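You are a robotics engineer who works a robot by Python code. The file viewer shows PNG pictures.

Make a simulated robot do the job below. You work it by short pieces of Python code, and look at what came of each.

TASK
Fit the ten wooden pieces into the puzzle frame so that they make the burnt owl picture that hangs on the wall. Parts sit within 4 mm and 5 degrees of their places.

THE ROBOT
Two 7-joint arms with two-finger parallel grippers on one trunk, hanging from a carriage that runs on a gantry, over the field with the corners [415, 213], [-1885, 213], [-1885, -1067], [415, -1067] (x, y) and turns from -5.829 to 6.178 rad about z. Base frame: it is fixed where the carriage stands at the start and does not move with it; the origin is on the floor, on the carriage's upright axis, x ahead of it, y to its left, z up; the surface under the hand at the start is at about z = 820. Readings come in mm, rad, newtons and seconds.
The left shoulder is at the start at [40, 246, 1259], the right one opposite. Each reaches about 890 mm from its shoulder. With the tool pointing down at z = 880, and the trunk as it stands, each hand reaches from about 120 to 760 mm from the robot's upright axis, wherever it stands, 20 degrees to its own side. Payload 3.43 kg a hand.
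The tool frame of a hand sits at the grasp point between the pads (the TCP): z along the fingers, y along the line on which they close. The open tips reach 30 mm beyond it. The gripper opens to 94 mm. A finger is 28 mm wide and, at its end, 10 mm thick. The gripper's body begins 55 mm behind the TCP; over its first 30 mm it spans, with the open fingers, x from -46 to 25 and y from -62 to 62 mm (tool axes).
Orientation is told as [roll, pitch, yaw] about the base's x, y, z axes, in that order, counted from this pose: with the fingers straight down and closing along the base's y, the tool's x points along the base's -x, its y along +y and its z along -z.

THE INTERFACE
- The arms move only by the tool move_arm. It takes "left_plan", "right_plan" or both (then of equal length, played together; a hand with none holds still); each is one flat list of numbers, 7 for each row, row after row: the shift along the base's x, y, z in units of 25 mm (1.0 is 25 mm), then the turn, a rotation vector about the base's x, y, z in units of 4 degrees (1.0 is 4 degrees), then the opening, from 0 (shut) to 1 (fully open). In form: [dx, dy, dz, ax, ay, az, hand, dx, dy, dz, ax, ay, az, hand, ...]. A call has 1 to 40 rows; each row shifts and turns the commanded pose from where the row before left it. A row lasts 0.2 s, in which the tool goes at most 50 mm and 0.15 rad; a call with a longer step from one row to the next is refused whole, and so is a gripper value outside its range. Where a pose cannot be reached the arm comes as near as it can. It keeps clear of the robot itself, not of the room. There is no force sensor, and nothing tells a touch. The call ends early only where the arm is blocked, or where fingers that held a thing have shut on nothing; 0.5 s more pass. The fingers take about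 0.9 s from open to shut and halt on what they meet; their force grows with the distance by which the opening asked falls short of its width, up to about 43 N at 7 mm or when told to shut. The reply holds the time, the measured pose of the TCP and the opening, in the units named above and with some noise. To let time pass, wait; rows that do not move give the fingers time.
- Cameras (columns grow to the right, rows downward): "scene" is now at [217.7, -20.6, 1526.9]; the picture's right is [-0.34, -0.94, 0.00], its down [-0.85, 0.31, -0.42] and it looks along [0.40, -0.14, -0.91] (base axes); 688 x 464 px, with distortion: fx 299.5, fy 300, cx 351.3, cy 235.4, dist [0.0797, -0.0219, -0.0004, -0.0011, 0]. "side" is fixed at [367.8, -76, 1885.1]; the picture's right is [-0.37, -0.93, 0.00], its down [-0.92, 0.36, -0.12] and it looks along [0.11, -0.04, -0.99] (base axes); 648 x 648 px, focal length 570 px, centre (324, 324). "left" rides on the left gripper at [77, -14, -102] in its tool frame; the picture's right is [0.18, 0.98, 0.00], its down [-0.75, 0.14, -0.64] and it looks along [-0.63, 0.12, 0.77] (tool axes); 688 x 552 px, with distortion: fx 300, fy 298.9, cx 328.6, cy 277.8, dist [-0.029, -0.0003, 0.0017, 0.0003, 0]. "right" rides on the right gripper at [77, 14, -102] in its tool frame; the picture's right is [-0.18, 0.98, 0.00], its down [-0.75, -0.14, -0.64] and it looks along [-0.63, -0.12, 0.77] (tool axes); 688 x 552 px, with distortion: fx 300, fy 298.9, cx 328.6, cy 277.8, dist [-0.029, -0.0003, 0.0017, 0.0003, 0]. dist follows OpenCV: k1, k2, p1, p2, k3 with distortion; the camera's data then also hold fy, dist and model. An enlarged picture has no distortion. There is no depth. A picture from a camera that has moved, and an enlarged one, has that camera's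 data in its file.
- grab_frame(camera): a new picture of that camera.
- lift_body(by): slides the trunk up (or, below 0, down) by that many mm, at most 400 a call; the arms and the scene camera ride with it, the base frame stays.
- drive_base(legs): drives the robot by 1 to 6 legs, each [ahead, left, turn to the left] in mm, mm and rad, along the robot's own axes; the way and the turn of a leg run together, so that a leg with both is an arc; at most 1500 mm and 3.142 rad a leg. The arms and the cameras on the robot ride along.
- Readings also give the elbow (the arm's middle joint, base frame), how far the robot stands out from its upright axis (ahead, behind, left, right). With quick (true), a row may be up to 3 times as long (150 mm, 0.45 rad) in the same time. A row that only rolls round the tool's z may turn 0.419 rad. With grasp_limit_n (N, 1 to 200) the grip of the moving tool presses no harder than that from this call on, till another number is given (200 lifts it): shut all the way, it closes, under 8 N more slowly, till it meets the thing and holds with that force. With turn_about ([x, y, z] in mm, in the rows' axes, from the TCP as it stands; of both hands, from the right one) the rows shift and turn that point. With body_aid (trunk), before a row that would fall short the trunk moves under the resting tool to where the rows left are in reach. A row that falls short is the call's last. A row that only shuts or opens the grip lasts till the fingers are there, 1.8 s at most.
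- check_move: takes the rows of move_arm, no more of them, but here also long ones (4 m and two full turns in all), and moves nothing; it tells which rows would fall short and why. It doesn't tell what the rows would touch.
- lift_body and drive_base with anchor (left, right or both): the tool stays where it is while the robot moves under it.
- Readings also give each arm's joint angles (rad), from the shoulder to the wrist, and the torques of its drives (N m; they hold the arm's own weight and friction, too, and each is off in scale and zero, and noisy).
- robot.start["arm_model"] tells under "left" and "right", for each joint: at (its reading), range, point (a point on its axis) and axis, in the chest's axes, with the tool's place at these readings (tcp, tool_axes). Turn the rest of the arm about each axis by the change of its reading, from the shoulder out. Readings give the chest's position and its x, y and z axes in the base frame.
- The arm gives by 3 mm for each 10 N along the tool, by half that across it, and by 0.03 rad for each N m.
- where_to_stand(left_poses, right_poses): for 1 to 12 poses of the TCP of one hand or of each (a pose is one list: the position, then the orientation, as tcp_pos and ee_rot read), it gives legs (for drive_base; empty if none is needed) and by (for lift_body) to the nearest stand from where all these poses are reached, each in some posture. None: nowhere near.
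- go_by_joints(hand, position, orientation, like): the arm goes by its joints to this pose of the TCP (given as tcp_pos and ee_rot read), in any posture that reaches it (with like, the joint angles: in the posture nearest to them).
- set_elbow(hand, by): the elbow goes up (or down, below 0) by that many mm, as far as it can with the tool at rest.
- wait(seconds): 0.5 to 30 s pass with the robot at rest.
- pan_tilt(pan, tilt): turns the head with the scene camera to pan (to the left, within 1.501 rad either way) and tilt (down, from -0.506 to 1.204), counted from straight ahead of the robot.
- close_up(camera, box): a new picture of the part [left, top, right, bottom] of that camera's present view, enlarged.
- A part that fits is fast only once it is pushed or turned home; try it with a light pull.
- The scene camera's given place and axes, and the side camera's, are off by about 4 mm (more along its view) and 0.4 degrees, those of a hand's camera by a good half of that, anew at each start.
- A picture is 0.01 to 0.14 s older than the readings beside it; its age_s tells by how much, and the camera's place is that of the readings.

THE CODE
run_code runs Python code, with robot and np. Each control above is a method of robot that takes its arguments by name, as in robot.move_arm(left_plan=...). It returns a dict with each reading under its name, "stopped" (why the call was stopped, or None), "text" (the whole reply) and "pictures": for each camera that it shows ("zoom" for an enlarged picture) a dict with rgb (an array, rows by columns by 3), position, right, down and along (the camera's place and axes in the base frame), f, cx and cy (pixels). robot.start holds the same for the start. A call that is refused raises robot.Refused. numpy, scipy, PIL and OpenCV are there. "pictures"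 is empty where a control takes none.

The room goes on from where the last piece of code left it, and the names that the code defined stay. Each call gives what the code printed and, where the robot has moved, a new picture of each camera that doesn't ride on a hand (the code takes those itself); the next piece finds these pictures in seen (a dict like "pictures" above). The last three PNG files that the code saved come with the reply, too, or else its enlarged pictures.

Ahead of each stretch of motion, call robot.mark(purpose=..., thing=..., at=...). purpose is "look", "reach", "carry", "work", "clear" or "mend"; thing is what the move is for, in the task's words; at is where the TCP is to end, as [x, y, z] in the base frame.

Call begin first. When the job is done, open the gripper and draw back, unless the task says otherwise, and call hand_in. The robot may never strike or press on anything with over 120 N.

Request:
begin()

```text
The code runs in /workdir/runs/start0.
time_s: 0.0
left_tcp_pos: [564.4, 70.6, 1156.9]
left_ee_rot: [0.001, -0.002, -0.001]
left_opening: 94.0
left_joint angles: [2.1, 0.126, -1.984, 1.204, -1.461, 0.607, 2.573]
left_joint torques: [20.18, 1.76, 8.46, -8.23, 0.33, -0.16, 0.06]
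left_elbow: [340.5, 259.9, 1417.9]
right_tcp_pos: [368.6, -388.6, 1061.5]
right_ee_rot: [0.0, 0.0, -0.001]
right_opening: 94.1
right_joint angles: [-0.321, 2.189, 0.211, 2.217, -1.073, 0.358, 2.475]
right_joint torques: [10.45, 10.64, 7.06, -1.96, 0.11, -0.05, 0.07]
right_elbow: [130.1, -517.3, 1438.5]
trunk travel left (down, up): [-572.0, 209.0]
robot x, y, heading: [-0.1, 1.7, 0.001]
stands out: [619.0, 94.0, 341.0, 604.0]
chest position: [0.4, -0.1, 1259.1]
chest axes: [[1.0, 0.0, 0.0], [0.0, 1.0, 0.0], [0.0, 0.0, 1.0]]
head pan, tilt: [-0.344, 1.134]
at 0 s; pictures: scene, side
```

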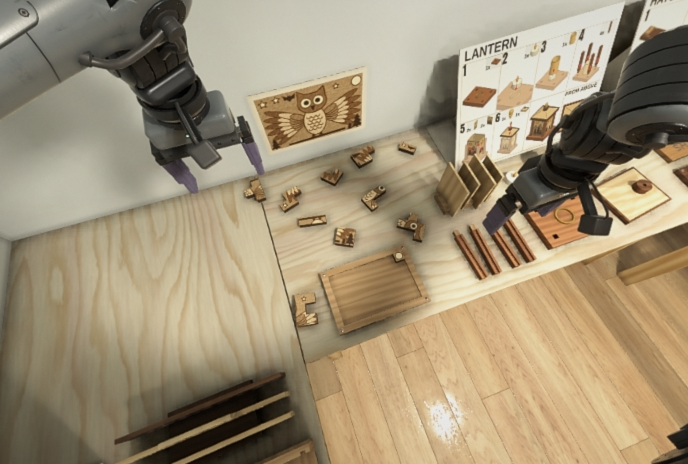

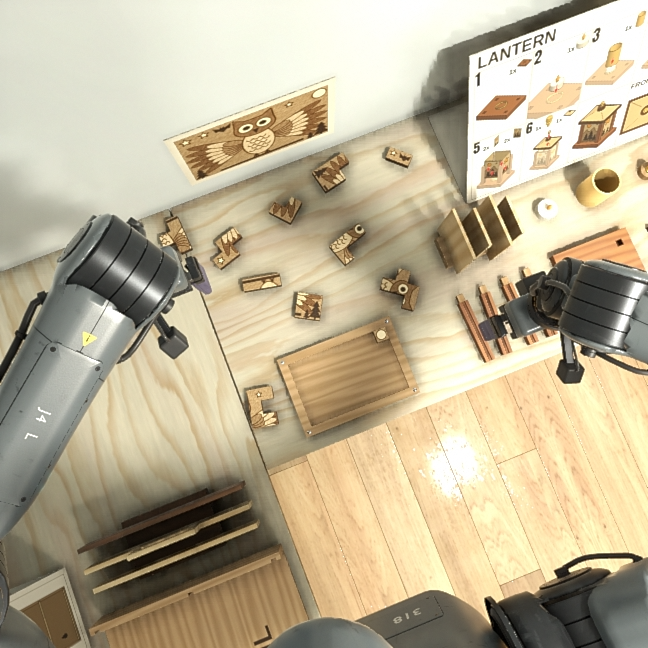

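```python
from PIL import Image
import cv2
print(robot.start.keys())
print(robot.start['arm_model'])
def save(p,name):
    Image.fromarray(p['rgb'] if isinstance(p,dict) else p).save(name)
r=robot.close_up(camera='scene',box=[240,55,380,160]); print(r['text']); owl=r['pictures']['zoom']; save(owl,'owl.png')
print({k:v for k,v in owl.items() if k!='rgb'}, owl['rgb'].shape)
r=robot.close_up(camera='side',box=[140,130,450,440]); z1=r['pictures']['zoom']; save(z1,'z1.png')
print({k:v for k,v in z1.items() if k!='rgb'}, z1['rgb'].shape)
r=robot.grab_frame(camera='left'); l0=r['pictures']['left']; save(l0,'l0.png')
print({k:v for k,v in l0.items() if k!='rgb'})
```

```text
dict_keys(['stopped', 'text', 'time_s', 'left_tcp_pos', 'left_ee_rot', 'left_opening', 'left_joint angles', 'left_joint torques', 'left_elbow', 'right_tcp_pos', 'right_ee_rot', 'right_opening', 'right_joint angles', 'right_joint torques', 'right_elbow', 'trunk travel left (down, up)', 'robot x, y, heading', 'stands out', 'chest position', 'chest axes', 'head pan, tilt', 'pictures', 'arm_model'])
{'left': {'at': [2.09928, 0.12601, -1.98444, 1.20445, -1.45997, 0.6072, 2.57227], 'range': [[-1.15192, 2.96706], [-0.40143, 2.56563], [-2.56563, 2.56563], [0.03491, 2.51327], [-1.46608, 1.46608], [-2.00713, 2.00713], [-3.00197, 3.00197]], 'point': [[40.0, 173.2, 0.0], [40.0, 246.2, 0.0], [127.1, 258.9, 50.9], [339.7, 260.3, 160.5], [528.0, 46.9, 152.7], [565.6, 70.9, 88.5], [565.6, 70.9, 33.5]], 'axis': [[0.0, -1.0, 0.0], [-0.5043, 0.0, 0.8635], [-0.8567, -0.1256, -0.5003], [0.4182, 0.3987, -0.8162], [-0.6916, -0.4427, -0.5706], [-0.539, 0.8423, -0.0002], [-0.0001, 0.0001, 1.0]], 'slides': [False, False, False, False, False, False, False], 'tcp': [565.6, 70.9, -101.5], 'tool_axes': [[-1.0, 0.0, -0.0001], [0.0, 1.0,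 -0.0001], [0.0001, -0.0001, -1.0]]}, 'right': {'at': [-0.32097, 2.18794, 0.21118, 2.21587, -1.07303, 0.35849, 2.4754], 'range': [[-1.15192, 2.96706], [-0.40143, 2.56563], [-2.56563, 2.56563], [0.03491, 2.51327], [-1.46608, 1.46608], [-2.00713, 2.00713], [-3.00197, 3.00197]], 'point': [[40.0, -173.2, 0.0], [40.0, -246.2, 0.0], [58.6, -329.1, 55.8], [132.6, -518.7, 181.5], [346.5, -370.5, 65.9], [368.1, -387.5, -7.2], [368.1, -387.5, -62.2]], 'axis': [[0.0, -1.0, 0.0], [-0.9489, 0.0, 0.3155], [0.1826, -0.8155, 0.5491], [0.0526, 0.5658, 0.8228], [0.7362, -0.5787, 0.3509], [0.6179, 0.7862, 0.0001], [0.0001, 0.0, -1.0]], 'slides': [False, False, False, False, False, False, False], 'tcp': [368.1, -387.5, -197.2], 'tool_axes': [[-1.0, -0.0001, -0.0001], [-0.0001, 1.0, 0.0], [0.0001, 0.0, -1.0]]}}
4.52 times; it has an f, cx and cy of its own
{'position': array([ 217.7,  -20.6, 1526.9]), 'right': array([-0.3368, -0.9416,  0.    ]), 'down': array([-0.8531,  0.3052, -0.4232]), 'along': array([ 0.3984, -0.1425, -0.9061]), 'f': 1354.0, 'cx': 526.8, 'cy': 793.4, 'age_s': 0.02} (459, 688, 3)
{'position': array([ 367.8,  -76. , 1885.1]), 'right': array([-0.3672, -0.9302,  0.    ]), 'down': array([-0.9234,  0.3645, -0.1204]), 'along': array([ 0.112 , -0.0442, -0.9927]), 'f': 1191.9, 'cx': 384.6, 'cy': 405.5, 'age_s': 0.08} (648, 648, 3)
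{'position': array([ 489. ,   55.9, 1258.8]), 'right': array([-1.846e-01,  9.828e-01, -1.000e-04]), 'down': array([0.7549, 0.1418, 0.6403]), 'along': array([ 0.6293,  0.1182, -0.7681]), 'f': 300.0, 'cx': 328.6, 'cy': 277.8, 'fy': 298.9, 'dist': array([-0.029 , -0.0003,  0.0017,  0.0003,  0.    ]), 'model': 'radial', 'age_s': 0.038}
at 0 s; pictures: owl.png, z1.png, l0.png
```

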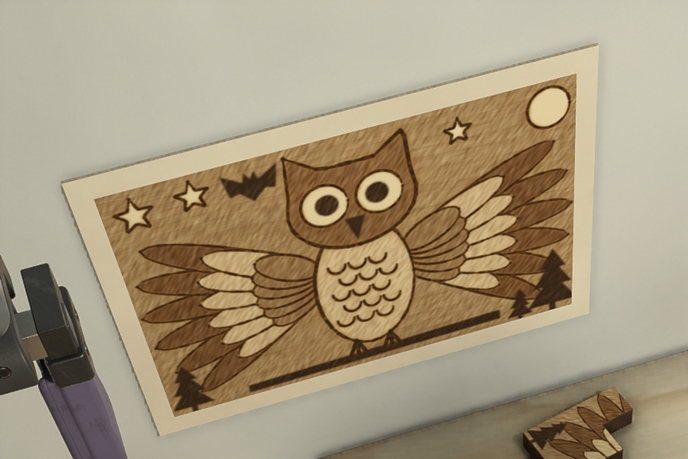

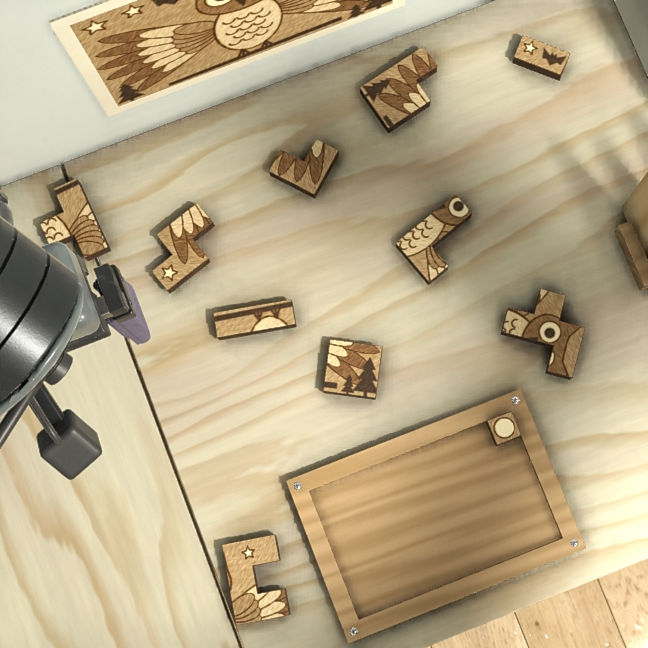

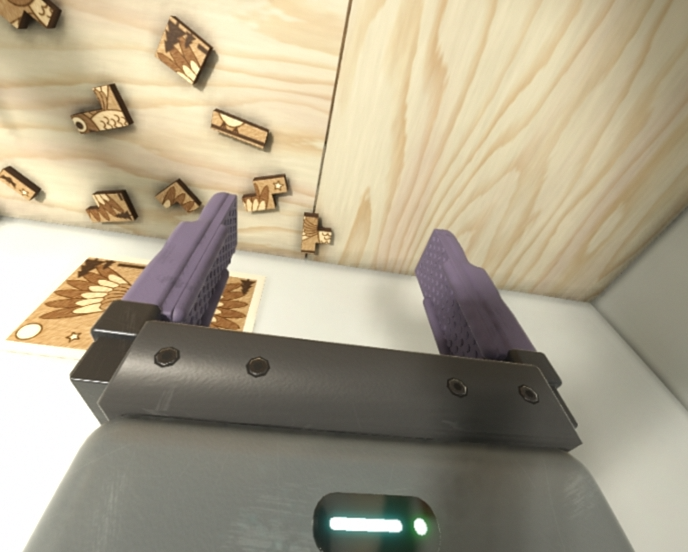

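```python
def camRt(c):
    R=np.array([c['right'],c['down'],c['along']],float)
    U,_,Vt=np.linalg.svd(R); R=U@Vt
    return R,np.array(c['position'],float)
def proj(c,P):
    P=np.asarray(P,float); R,t=camRt(c)
    q=(P-t)@R.T
    x=q[...,0]/q[...,2]; y=q[...,1]/q[...,2]
    if 'dist' in c and c['dist'] is not None:
        k1,k2,p1,p2,k3=c['dist']; r2=x*x+y*y
        s=1+k1*r2+k2*r2*r2+k3*r2**3
        x,y=x*s+2*p1*x*y+p2*(r2+2*x*x), y*s+p1*(r2+2*y*y)+2*p2*x*y
    return np.stack([c['f']*x+c['cx'],c.get('fy',c['f'])*y+c['cy']],-1)
def ray(c,uv):
    uv=np.asarray(uv,float); R,t=camRt(c)
    x=(uv[...,0]-c['cx'])/c['f']; y=(uv[...,1]-c['cy'])/c.get('fy',c['f'])
    if 'dist' in c and c['dist'] is not None:
        k1,k2,p1,p2,k3=c['dist']; x0,y0=x.copy(),y.copy()
        for i in range(30):
            r2=x*x+y*y; s=1+k1*r2+k2*r2*r2+k3*r2**3
            x,y=(x0-2*p1*x*y-p2*(r2+2*x*x))/s,(y0-p1*(r2+2*y*y)-2*p2*x*y)/s
    d=np.stack([x,y,np.ones_like(x)],-1)@R
    return t,d/np.linalg.norm(d,axis=-1,keepdims=True)
def hit(c,uv,z):
    t,d=ray(c,uv); s=(z-t[2])/d[...,2]
    return t+d*s[...,None]
def tri(obs):
    A=np.zeros((3,3));b=np.zeros(3)
    for c,uv in obs:
        t,d=ray(c,uv); M=np.eye(3)-np.outer(d,d); A+=M;b+=M@t
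    P=np.linalg.solve(A,b)
    return P,[np.linalg.norm(np.cross(P-ray(c,uv)[0],ray(c,uv)[1])) for c,uv in obs]
def ortho(c,xc,yc,z,hx,hy,s):
    # up=+x, left=+y ; s px/mm
    H=int(2*hx*s);W=int(2*hy*s)
    v,u=np.mgrid[0:H,0:W]
    P=np.stack([xc+hx-(v+.5)/s,yc+hy-(u+.5)/s,np.full(u.shape,z,float)],-1)
    uv=proj(c,P).astype(np.float32)
    return cv2.remap(c['rgb'],uv[...,0]-PO,uv[...,1]-PO,cv2.INTER_CUBIC)
PO=0.5
side0=robot.start['pictures']['side']; scene0=robot.start['pictures']['scene']
pz={'U':(252,580),'I3':(255,320),'O':(353,368),'S':(183,248),'T':(73,222),'V':(305,168),'P':(398,88),'I2':(541,54),'L':(432,238),'F':(545,332)}
rough={k:hit(z1,np.array(v),835) for k,v in pz.items()}
for k,v in rough.items(): print(k,v.round())
print(hit(z1,np.array([[310,490],[510,410],[561,540],[358,619]]),830).round())
def zoomat(cam,P,half):
    c=robot.grab_frame(camera=cam)['pictures'][cam]
    u,v=proj(c,P)
    return robot.close_up(camera=cam,box=[int(u-half),int(v-half),int(u+half),int(v+half)])['pictures']['zoom']
Zs={k:zoomat('side',v,50) for k,v in rough.items()}
Zc={k:zoomat('scene',v,38) for k,v in rough.items()}
fs=zoomat('side',[381,-116,825],85); fc=zoomat('scene',[381,-116,825],68)
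save(fs,'a.png');save(fc,'b.png')
save(np.vstack([np.hstack([cv2.resize(Zc[k]['rgb'][40:-40,40:-40],(384,384)) for k in list(pz)[i:i+5]]) for i in (0,5)]),'c.png')
print(Zc['U']['rgb'].shape)
```

```text
U [386.  41. 835.]
I3 [601. -43. 835.]
O [ 528. -109.  835.]
S [686.  -6. 835.]
T [745.  78. 835.]
V [ 715. -135.  835.]
P [ 755. -242.  835.]
I2 [ 737. -376.  835.]
L [ 612. -219.  835.]
F [ 495. -280.  835.]
[[ 441.  -34.  830.]
 [ 442. -225.  830.]
 [ 319. -224.  830.]
 [ 321.  -32.  830.]]
(459, 688, 3)
at 0 s; pictures: a.png, b.png, c.png
```

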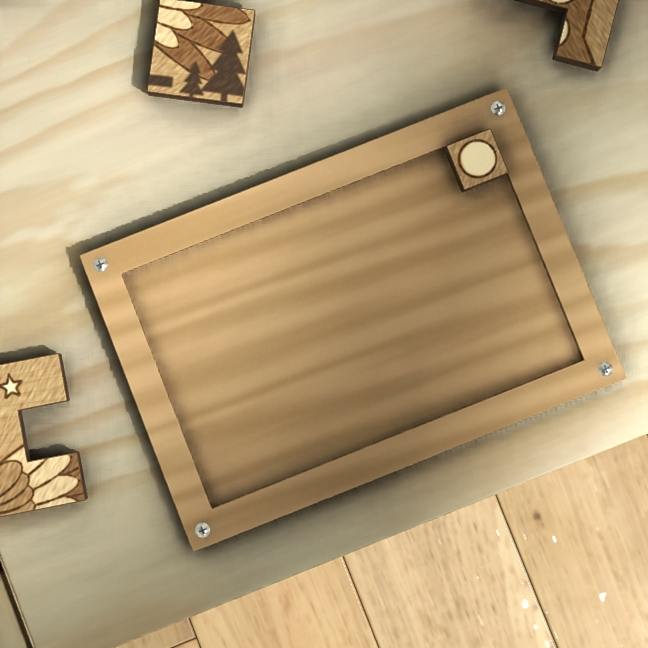

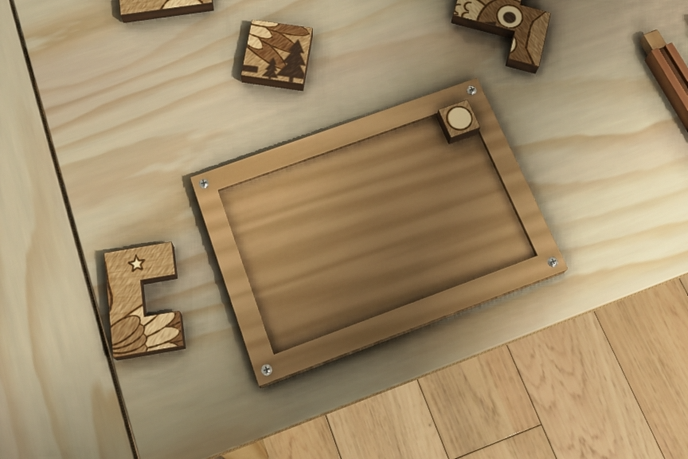

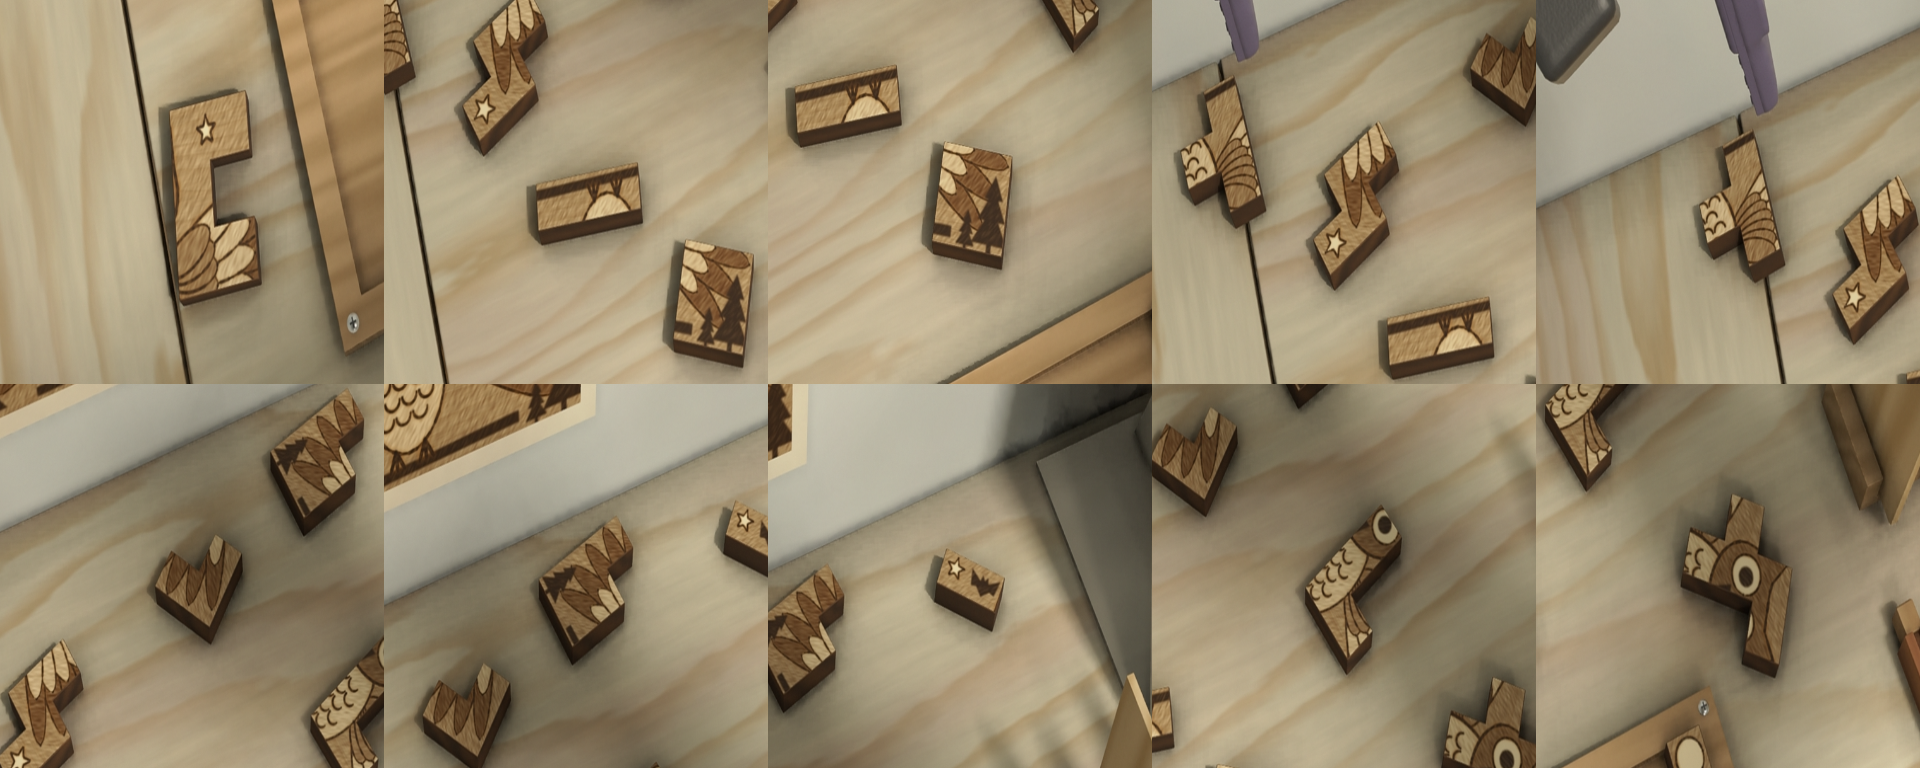

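```python
src=np.float32([[94.5,199],[576.5,73.5],[571,303],[175,416.5]]); CS=120
dst=np.float32([[0,0],[8*CS,0],[8*CS,5*CS],[0,5*CS]])
OW=cv2.warpPerspective(owl['rgb'],cv2.getPerspectiveTransform(src,dst),(8*CS,5*CS),flags=cv2.INTER_CUBIC)
g=OW.copy()
for i in range(9): cv2.line(g,(i*CS,0),(i*CS,5*CS),(0,0,255),1)
for i in range(6): cv2.line(g,(0,i*CS),(8*CS,i*CS),(0,0,255),1)
save(g,'a.png')
K=list(pz)
save(np.vstack([np.hstack([ortho(Zs[k],*rough[k],48,48,4) for k in K[i:i+5]]) for i in (0,5)]),'b.png')
save(np.vstack([np.hstack([ortho(Zc[k],*rough[k],48,48,4) for k in K[i:i+5]]) for i in (0,5)]),'c.png')
```

```text
at 0 s; pictures: a.png, b.png, c.png
```

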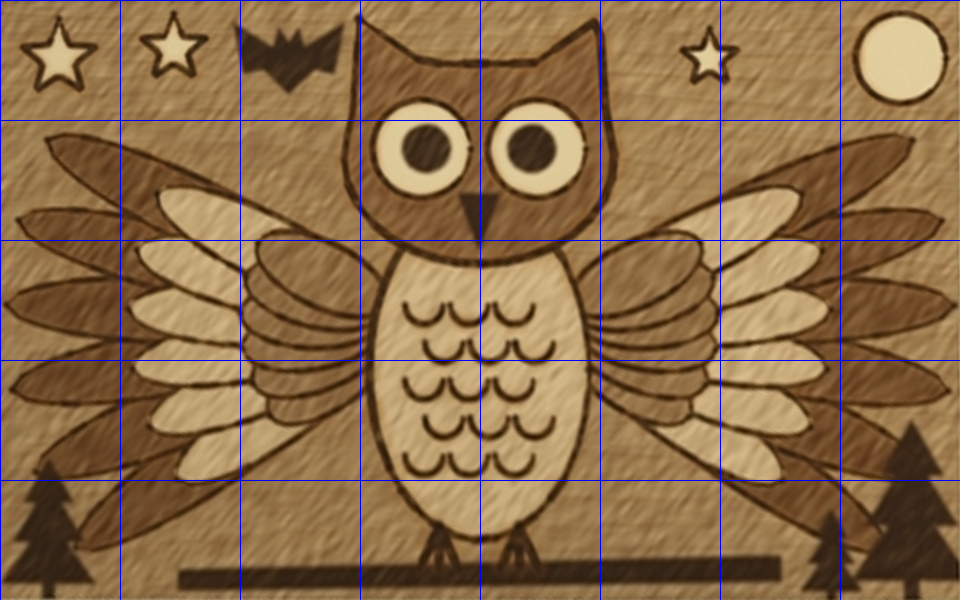

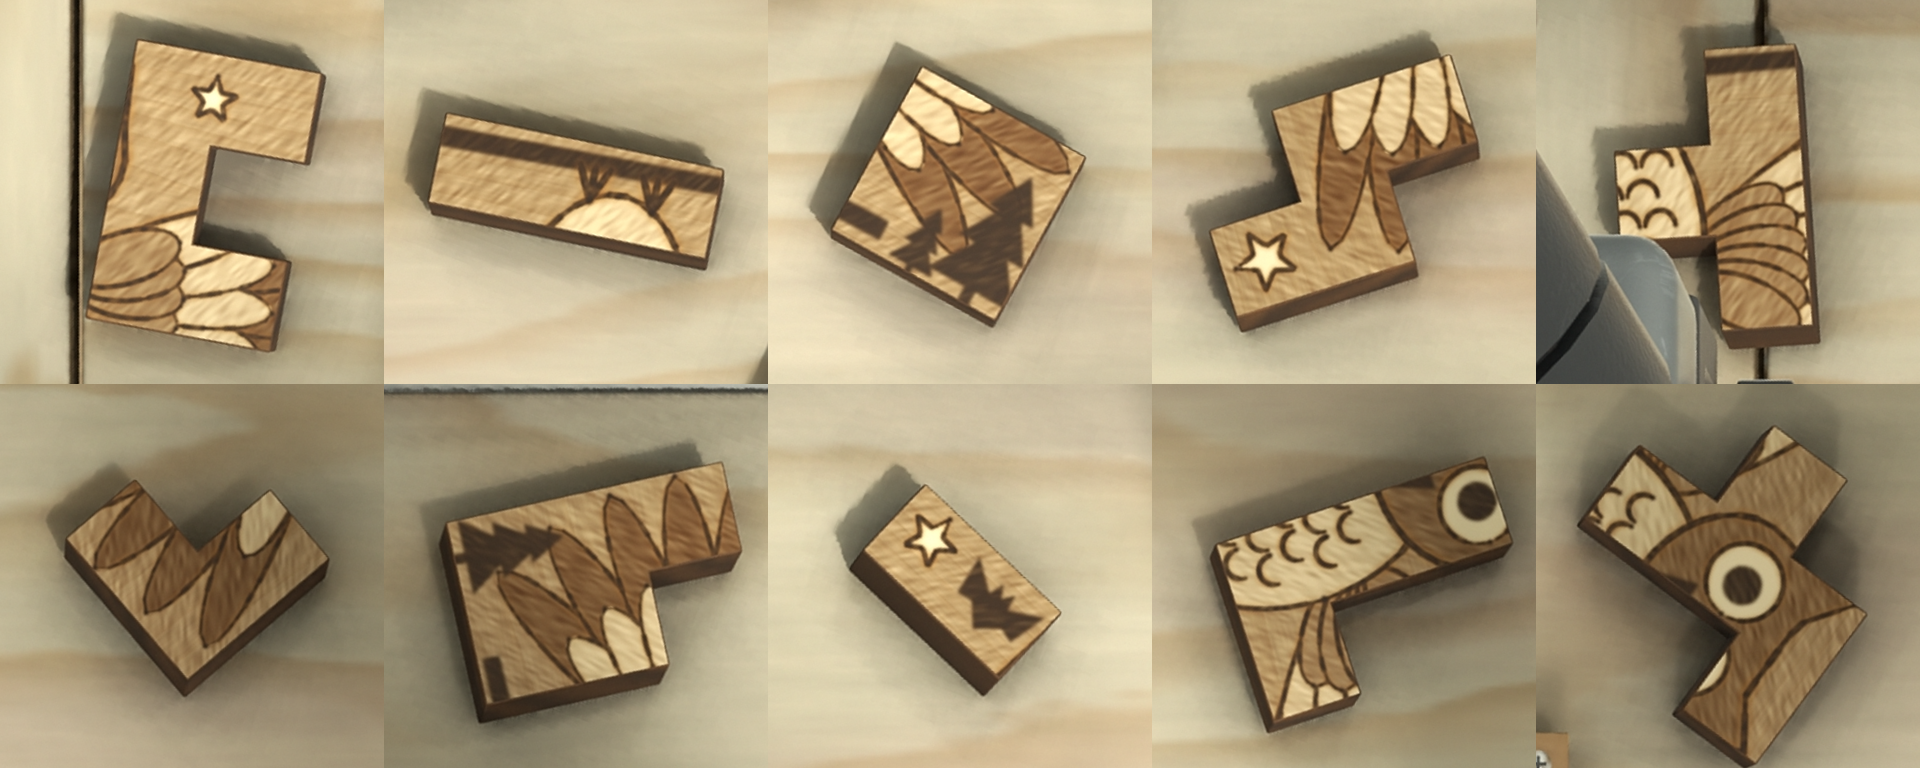

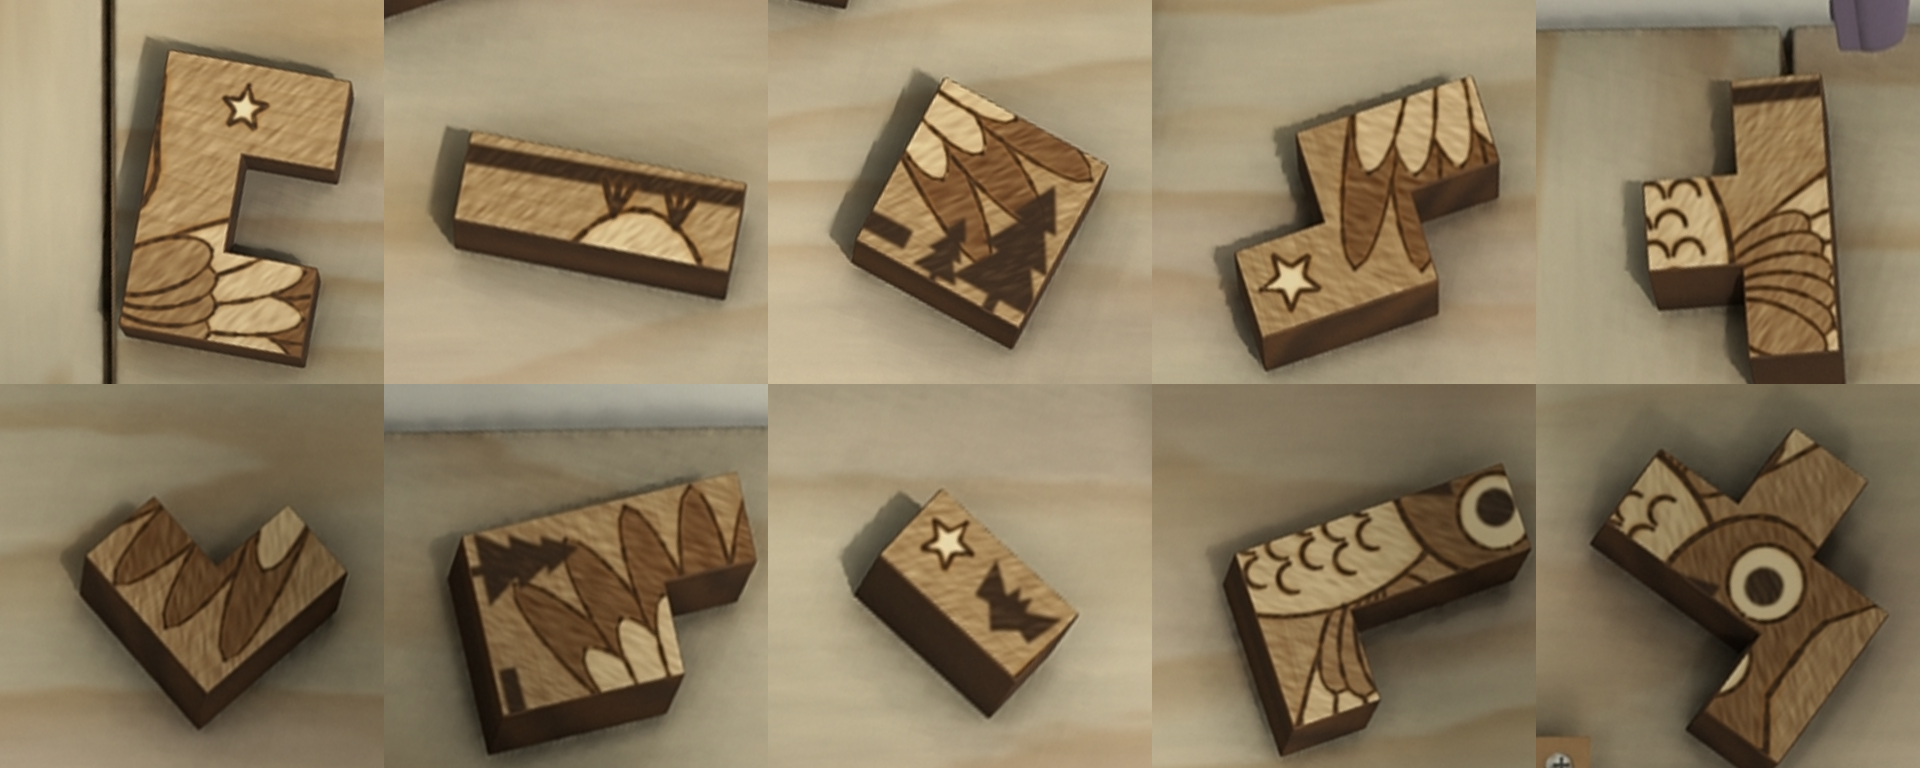

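```python
r=robot.grab_frame(camera='right'); r0=r['pictures']['right']; save(r0,'a.png'); print(r['text']); print(r.keys())
gl=robot.close_up(camera='scene',box=[70,0,290,205])['pictures']['zoom']; 
gr=robot.close_up(camera='scene',box=[470,90,660,250])['pictures']['zoom']; 
gs=robot.close_up(camera='side',box=[470,240,630,400])['pictures']['zoom']; 
gs2=robot.close_up(camera='side',box=[50,200,220,370])['pictures']['zoom']; 
def hs(ims):
    ims=[i['rgb'] if isinstance(i,dict) else i for i in ims]
    H=max(i.shape[0] for i in ims)
    return np.hstack([np.pad(i,((0,H-i.shape[0]),(0,0),(0,0))) for i in ims])
save(hs([gl,gr]),'b.png'); save(hs([gs,gs2]),'c.png')
```

```text
taken
dict_keys(['stopped', 'text', 'taken', 'pictures'])
at 0 s; pictures: a.png, b.png, c.png
```

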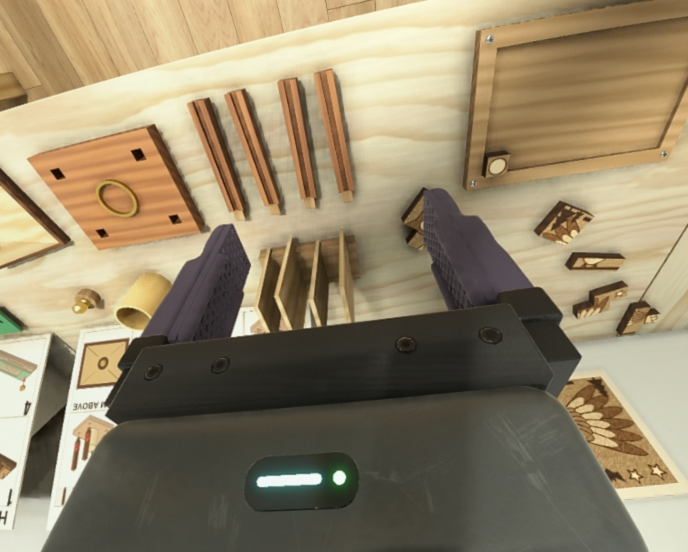

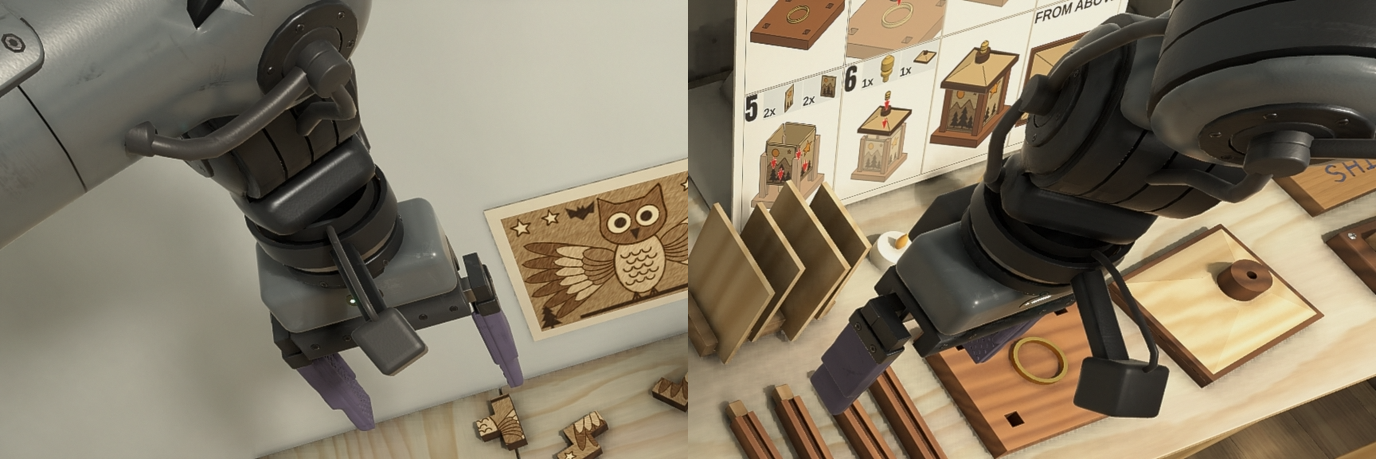

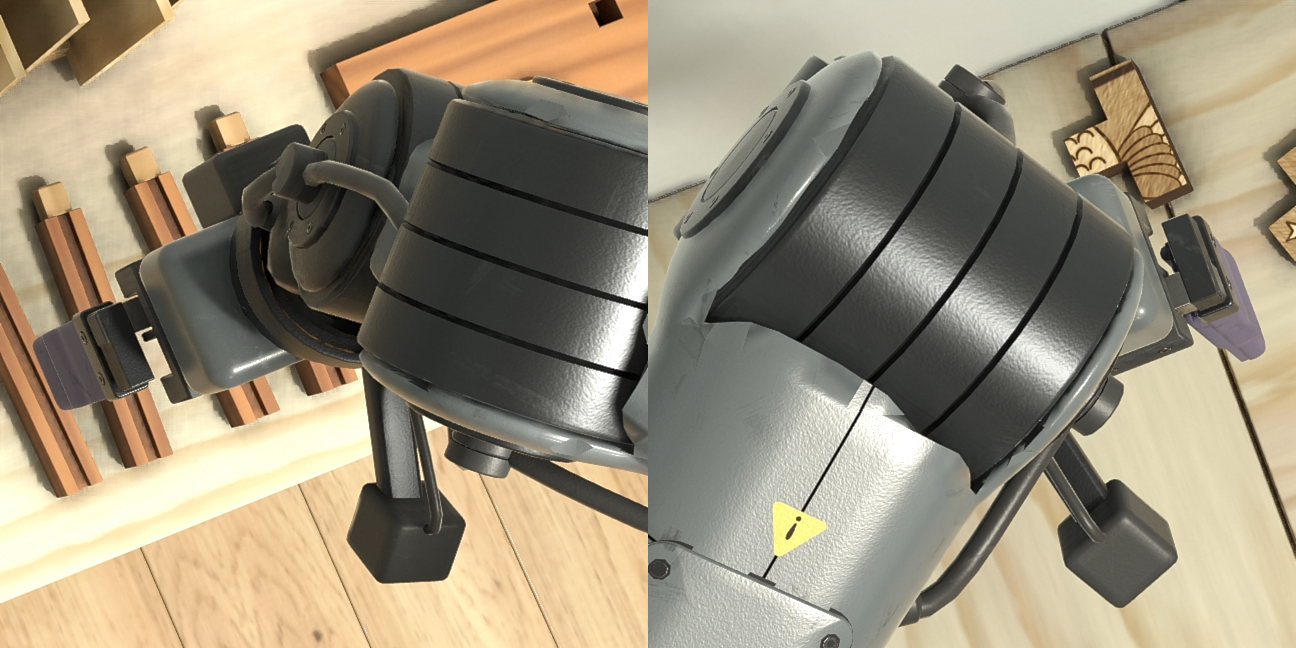

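```python
def cu(cam,box): return robot.close_up(camera=cam,box=[int(b) for b in box])['pictures']['zoom']
a1=cu('left',[120,175,280,335]);a2=cu('left',[390,210,550,370])
a3=cu('right',[120,200,280,360]);a4=cu('right',[390,165,550,325])
save(hs([a1,a2]),'a.png');save(hs([a3,a4]),'b.png')
b1=cu('scene',[150,125,280,205]);b2=cu('scene',[470,170,580,245])
save(hs([b1,b2]),'c.png')
```

```text
at 0 s; pictures: a.png, b.png, c.png
```

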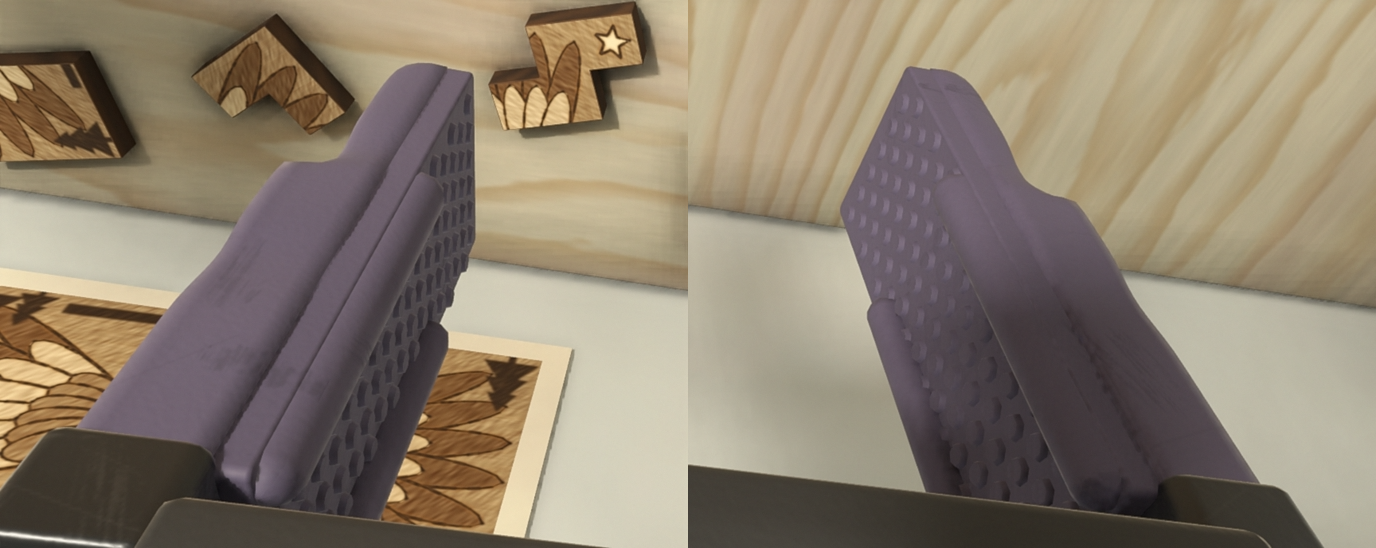

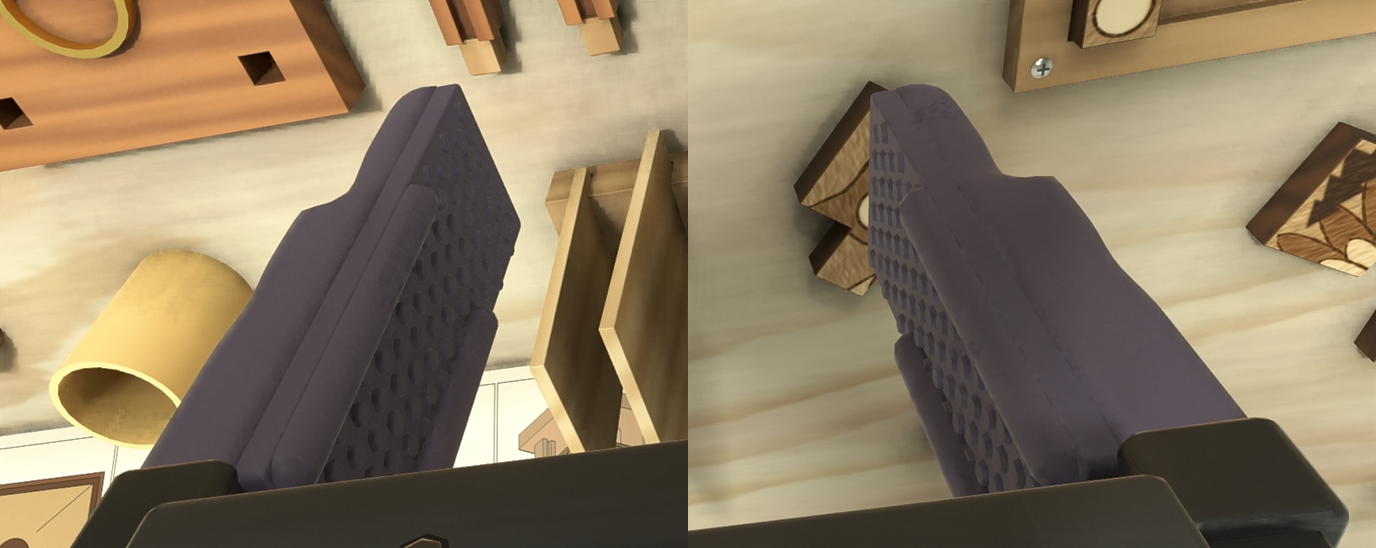

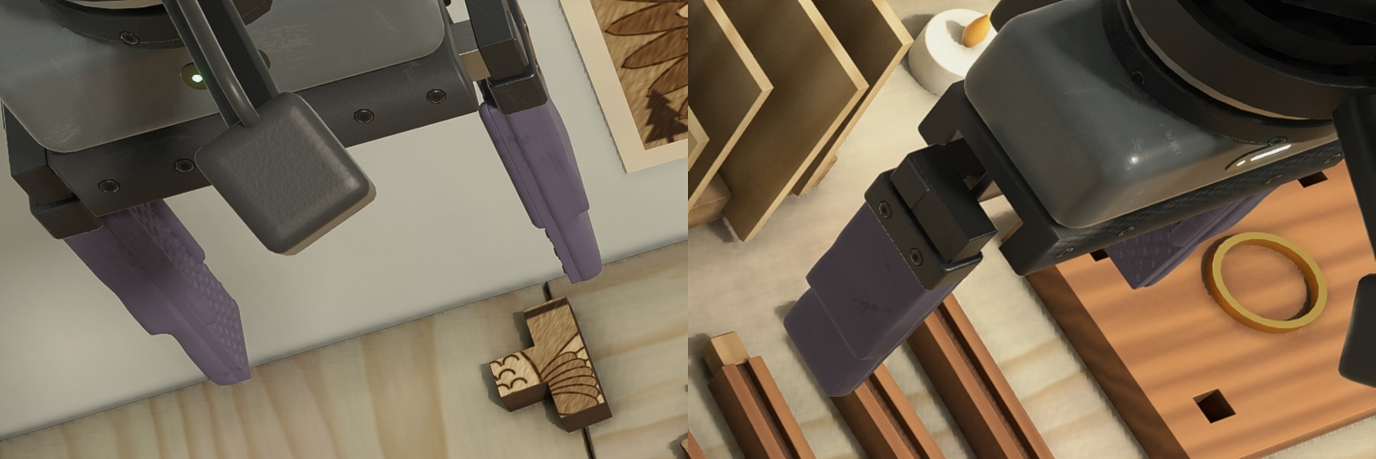

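```python
np.set_printoptions(suppress=True,precision=4,linewidth=180)
for cam in ['left','right','scene']:
    for i in range(4):
        p=robot.grab_frame(camera=cam)['pictures'][cam]; print(cam,p['position'],p['right'],p['along'])
for p in [a1,a2,a3,a4]: print(p['position'],p['right'],p['along'],p['f'],p['cx'],p['cy'],p.keys())
r=robot.check_move(left_plan=[0,0,0,0,0,0,1]); print(r)
print([m for m in dir(robot) if not m.startswith('_')])
```

```text
left [ 489.    55.9 1258.8] [-0.1846  0.9828 -0.0001] [ 0.6293  0.1182 -0.7681]
left [ 489.    55.9 1258.8] [-0.1846  0.9828 -0.0001] [ 0.6293  0.1182 -0.7681]
left [ 489.    55.9 1258.8] [-0.1846  0.9828 -0.0001] [ 0.6293  0.1182 -0.7681]
left [ 489.    55.9 1258.8] [-0.1846  0.9828 -0.0001] [ 0.6293  0.1182 -0.7681]
right [ 291.9 -372.9 1164.2] [0.1849 0.9827 0.0014] [ 0.6311 -0.1177 -0.7667]
right [ 291.9 -372.9 1164.2] [0.1849 0.9827 0.0014] [ 0.6311 -0.1177 -0.7667]
right [ 291.9 -372.9 1164.2] [0.1849 0.9827 0.0014] [ 0.6311 -0.1177 -0.7667]
right [ 291.9 -372.9 1164.2] [0.1849 0.9827 0.0014] [ 0.6311 -0.1177 -0.7667]
scene [ 217.7  -20.6 1526.9] [-0.3368 -0.9416  0.    ] [ 0.3984 -0.1425 -0.9061]
scene [ 217.7  -20.6 1526.9] [-0.3368 -0.9416  0.    ] [ 0.3984 -0.1425 -0.9061]
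scene [ 217.7  -20.6 1526.9] [-0.3368 -0.9416  0.    ] [ 0.3984 -0.1425 -0.9061]
scene [ 217.7  -20.6 1526.9] [-0.3368 -0.9416  0.    ] [ 0.3984 -0.1425 -0.9061]
[ 489.    55.9 1258.8] [-0.1846  0.9828 -0.0001] [ 0.6293  0.1182 -0.7681] 1004.1 781.7 353.5 dict_keys(['position', 'right', 'down', 'along', 'f', 'cx', 'cy', 'age_s', 'rgb'])
[ 489.    55.9 1258.8] [-0.1846  0.9828 -0.0001] [ 0.6293  0.1182 -0.7681] 1004.7 -136.5 233.3 dict_keys(['position', 'right', 'down', 'along', 'f', 'cx', 'cy', 'age_s', 'rgb'])
[ 291.9 -372.9 1164.2] [0.1849 0.9827 0.0014] [ 0.6311 -0.1177 -0.7667] 1005.8 781.7 267.7 dict_keys(['position', 'right', 'down', 'along', 'f', 'cx', 'cy', 'age_s', 'rgb'])
[ 291.9 -372.9 1164.2] [0.1849 0.9827 0.0014] [ 0.6311 -0.1177 -0.7667] 1002.4 -136.8 387.8 dict_keys(['position', 'right', 'down', 'along', 'f', 'cx', 'cy', 'age_s', 'rgb'])
{'stopped': None, 'text': 'every row is in reach', 'every row is in reach': '', 'pictures': {}}
['Refused', 'start']
at 0 s; pictures: scene, side
```

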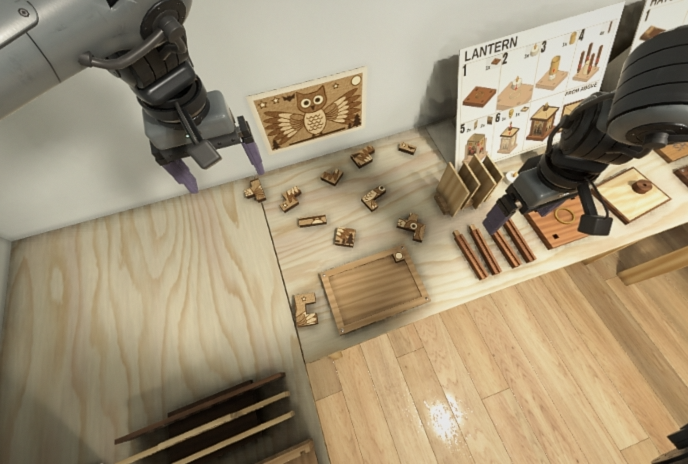

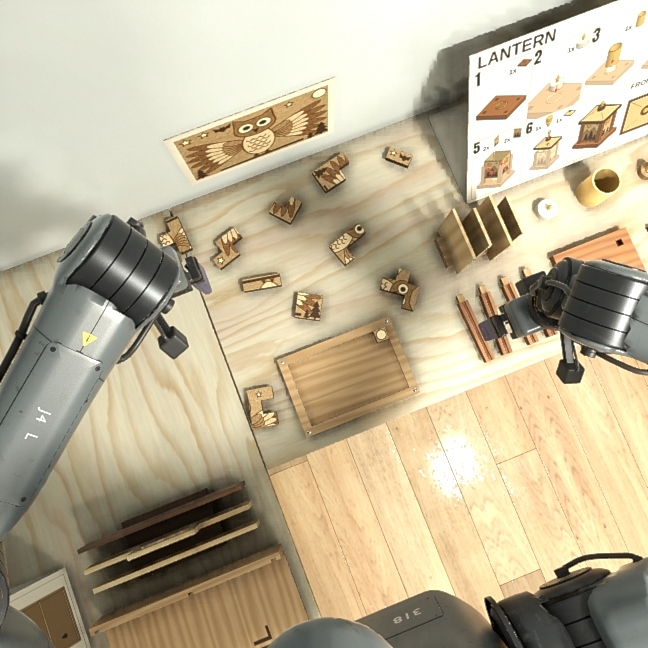

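```python
from scipy.spatial.transform import Rotation as Rot
from scipy.optimize import least_squares
from scipy.ndimage import gaussian_filter1d, map_coordinates
GRID=["S I2 I2 F F U U M","S S F F L U V V","P S T F L U U V","P P T T L L O O","P P T I3 I3 I3 O O"]
GRID=[g.split() for g in GRID]
CELLS={}
for r_,row in enumerate(GRID):
    for c_,k in enumerate(row): CELLS.setdefault(k,[]).append((c_,r_))
def cell_ab(c,r): return np.array([2-r,3.5-c],float)
CEN={k:np.mean([cell_ab(*c) for c in v],0) for k,v in CELLS.items()}
def outline_units(k):
    E={}
    S=set(CELLS[k])
    for c,r in S:
        a,b=cell_ab(c,r)
        if (c,r-1) not in S: E[(a+.5,b-.5)]=(a+.5,b+.5)
        if (c-1,r) not in S: E[(a+.5,b+.5)]=(a-.5,b+.5)
        if (c,r+1) not in S: E[(a-.5,b+.5)]=(a-.5,b-.5)
        if (c+1,r) not in S: E[(a-.5,b-.5)]=(a+.5,b-.5)
    p=max(E); pts=[p]
    while E[pts[-1]]!=p: pts.append(E[pts[-1]])
    pts=np.array(pts); d1=pts-np.roll(pts,1,0); d2=np.roll(pts,-1,0)-pts
    m=np.abs(d1-d2).sum(1)>0
    inn=lambda d:np.stack([-d[:,1],d[:,0]],1)
    return pts[m]-CEN[k],(inn(d1)+inn(d2))[m]
OUT={k:outline_units(k) for k in CELLS}
def R2(t): return np.array([[np.cos(t),-np.sin(t)],[np.sin(t),np.cos(t)]])
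G=dict(p=24.,g=0.5,zt=835.,th=15.)
def outline(k,pose,z,p=None,g=None):
    p=G['p'] if p is None else p; g=G['g'] if g is None else g
    q=(OUT[k][0]*p+OUT[k][1]*g)@R2(pose[2]).T+np.array(pose[:2])
    return np.c_[q,np.full(len(q),z)]
# hand-picked top corners in the side ortho montage
corn={'U':[(137,40),(323,73),(306,163),(210,147),(192,243),(287,261),(272,351),(86,317)],
'I3':[(446,113),(724,169),(707,258),(429,202)],'O':[(921,67),(1085,156),(996,318),(832,230)],
'S':[(1273,110),(1451,55),(1479,141),(1388,170),(1417,261),(1239,317),(1211,231),(1301,203)],
'T':[(1705,48),(1796,44),(1813,325),(1722,331),(1716,235),(1620,240),(1615,151),(1710,145)],
'V':[(67,540),(136,480),(199,551),(270,490),(329,558),(189,678)],
'P':[(447,522),(722,463),(742,551),(649,571),(668,664),(487,703)],
'I2':[(925,485),(1061,612),(1000,678),(863,551)],
'L':[(1216,545),(1484,457),(1512,542),(1332,602),(1361,692),(1274,720)],
'F':[(1641,446),(1717,502),(1775,426),(1847,481),(1789,557),(1866,614),(1755,763),(1682,709),(1738,632),(1586,519)]}
th0={'U':-10,'I3':169,'O':-29,'S':108,'T':183,'V':-139,'P':-78,'I2':-43,'L':-71,'F':-127}
pose={}
for i,k in enumerate(K):
    uv=np.array(corn[k],float)-[384*(i%5),384*(i//5)]
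    xy=np.stack([rough[k][0]+48-uv[:,1]/4,rough[k][1]+48-uv[:,0]/4],1)
    def res(x):
        o=outline(k,x,0)[:,:2]; D=np.linalg.norm(o[:,None]-xy[None],axis=2); return (o[D.argmin(0)]-xy).ravel()
    t=np.radians(th0[k]); x0=np.r_[xy.mean(0)-outline(k,[0,0,t],0)[:,:2].mean(0),t]
    s=least_squares(res,x0); pose[k]=s.x; print(k,s.x[:2].round(1),np.degrees(s.x[2]).round(1),np.abs(s.fun).max().round(2))
def zoomP(cam,Ps,margin=1.25,full=None,minw=None):
    c=full or robot.grab_frame(camera=cam)['pictures'][cam]
    H,W=c['rgb'].shape[:2]
    uv=proj(c,np.asarray(Ps).reshape(-1,3)); lo,hi=uv.min(0),uv.max(0); m=(lo+hi)/2
    w=max((hi-lo)[0]*margin,(hi-lo)[1]*margin*W/H,minw or W/6); w=min(w,W); h=w*H/W
    l=np.clip(m[0]-w/2,0,W-w); t=np.clip(m[1]-h/2,0,H-h)
    z=robot.close_up(camera=cam,box=[int(l),int(t),int(l+w),int(t+h)])['pictures']['zoom']; z['cam']=cam
    return z
for k in K: Zs[k]['cam']='side'; Zc[k]['cam']='scene'
fs['cam']='side';fc['cam']='scene'
Zl={k:zoomP('left',outline(k,pose[k],835)) for k in ['I3','O','S','T','V','P','I2','L']}
Zr={k:zoomP('right',outline(k,pose[k],835)) for k in ['I3','O','S','T']}
fr=zoomP('right',[[300,-245,830],[460,-245,830],[460,-15,830],[330,-30,830]],1.05)
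def draw(c,polys,col=(0,255,0),im=None):
    im=c['rgb'].copy() if im is None else im
    for P in polys:
        uv=proj(c,P)-PO
        cv2.polylines(im,[np.int32(np.round(uv*16))],True,col,1,cv2.LINE_AA,4)
    return im
ims=[draw(Zl[k],[outline(k,pose[k],835)]) for k in Zl]
save(cv2.resize(np.vstack([hs(ims[:4]),hs(ims[4:])]),None,fx=.7,fy=.7,interpolation=cv2.INTER_AREA),'a.png')
save(cv2.resize(hs([draw(Zr[k],[outline(k,pose[k],835)]) for k in Zr]),None,fx=.7,fy=.7,interpolation=cv2.INTER_AREA),'b.png'); save(fr,'c.png')
```

```text
U [385.8  40.4] -10.4 0.34
I3 [602.2 -43.3] 168.7 0.19
O [ 527.7 -108.6] -28.5 0.56
S [687.6  -6.4] 107.6 0.4
T [746.1  76.2] 183.4 0.37
V [ 716.5 -136.5] -139.1 0.79
P [ 754.2 -243.8] -77.8 0.49
I2 [ 735.2 -376.9] -42.9 0.35
L [ 613.  -219.7] -71.8 0.54
F [ 494.7 -283.8] -126.8 0.51
at 0 s; pictures: a.png, b.png, c.png
```

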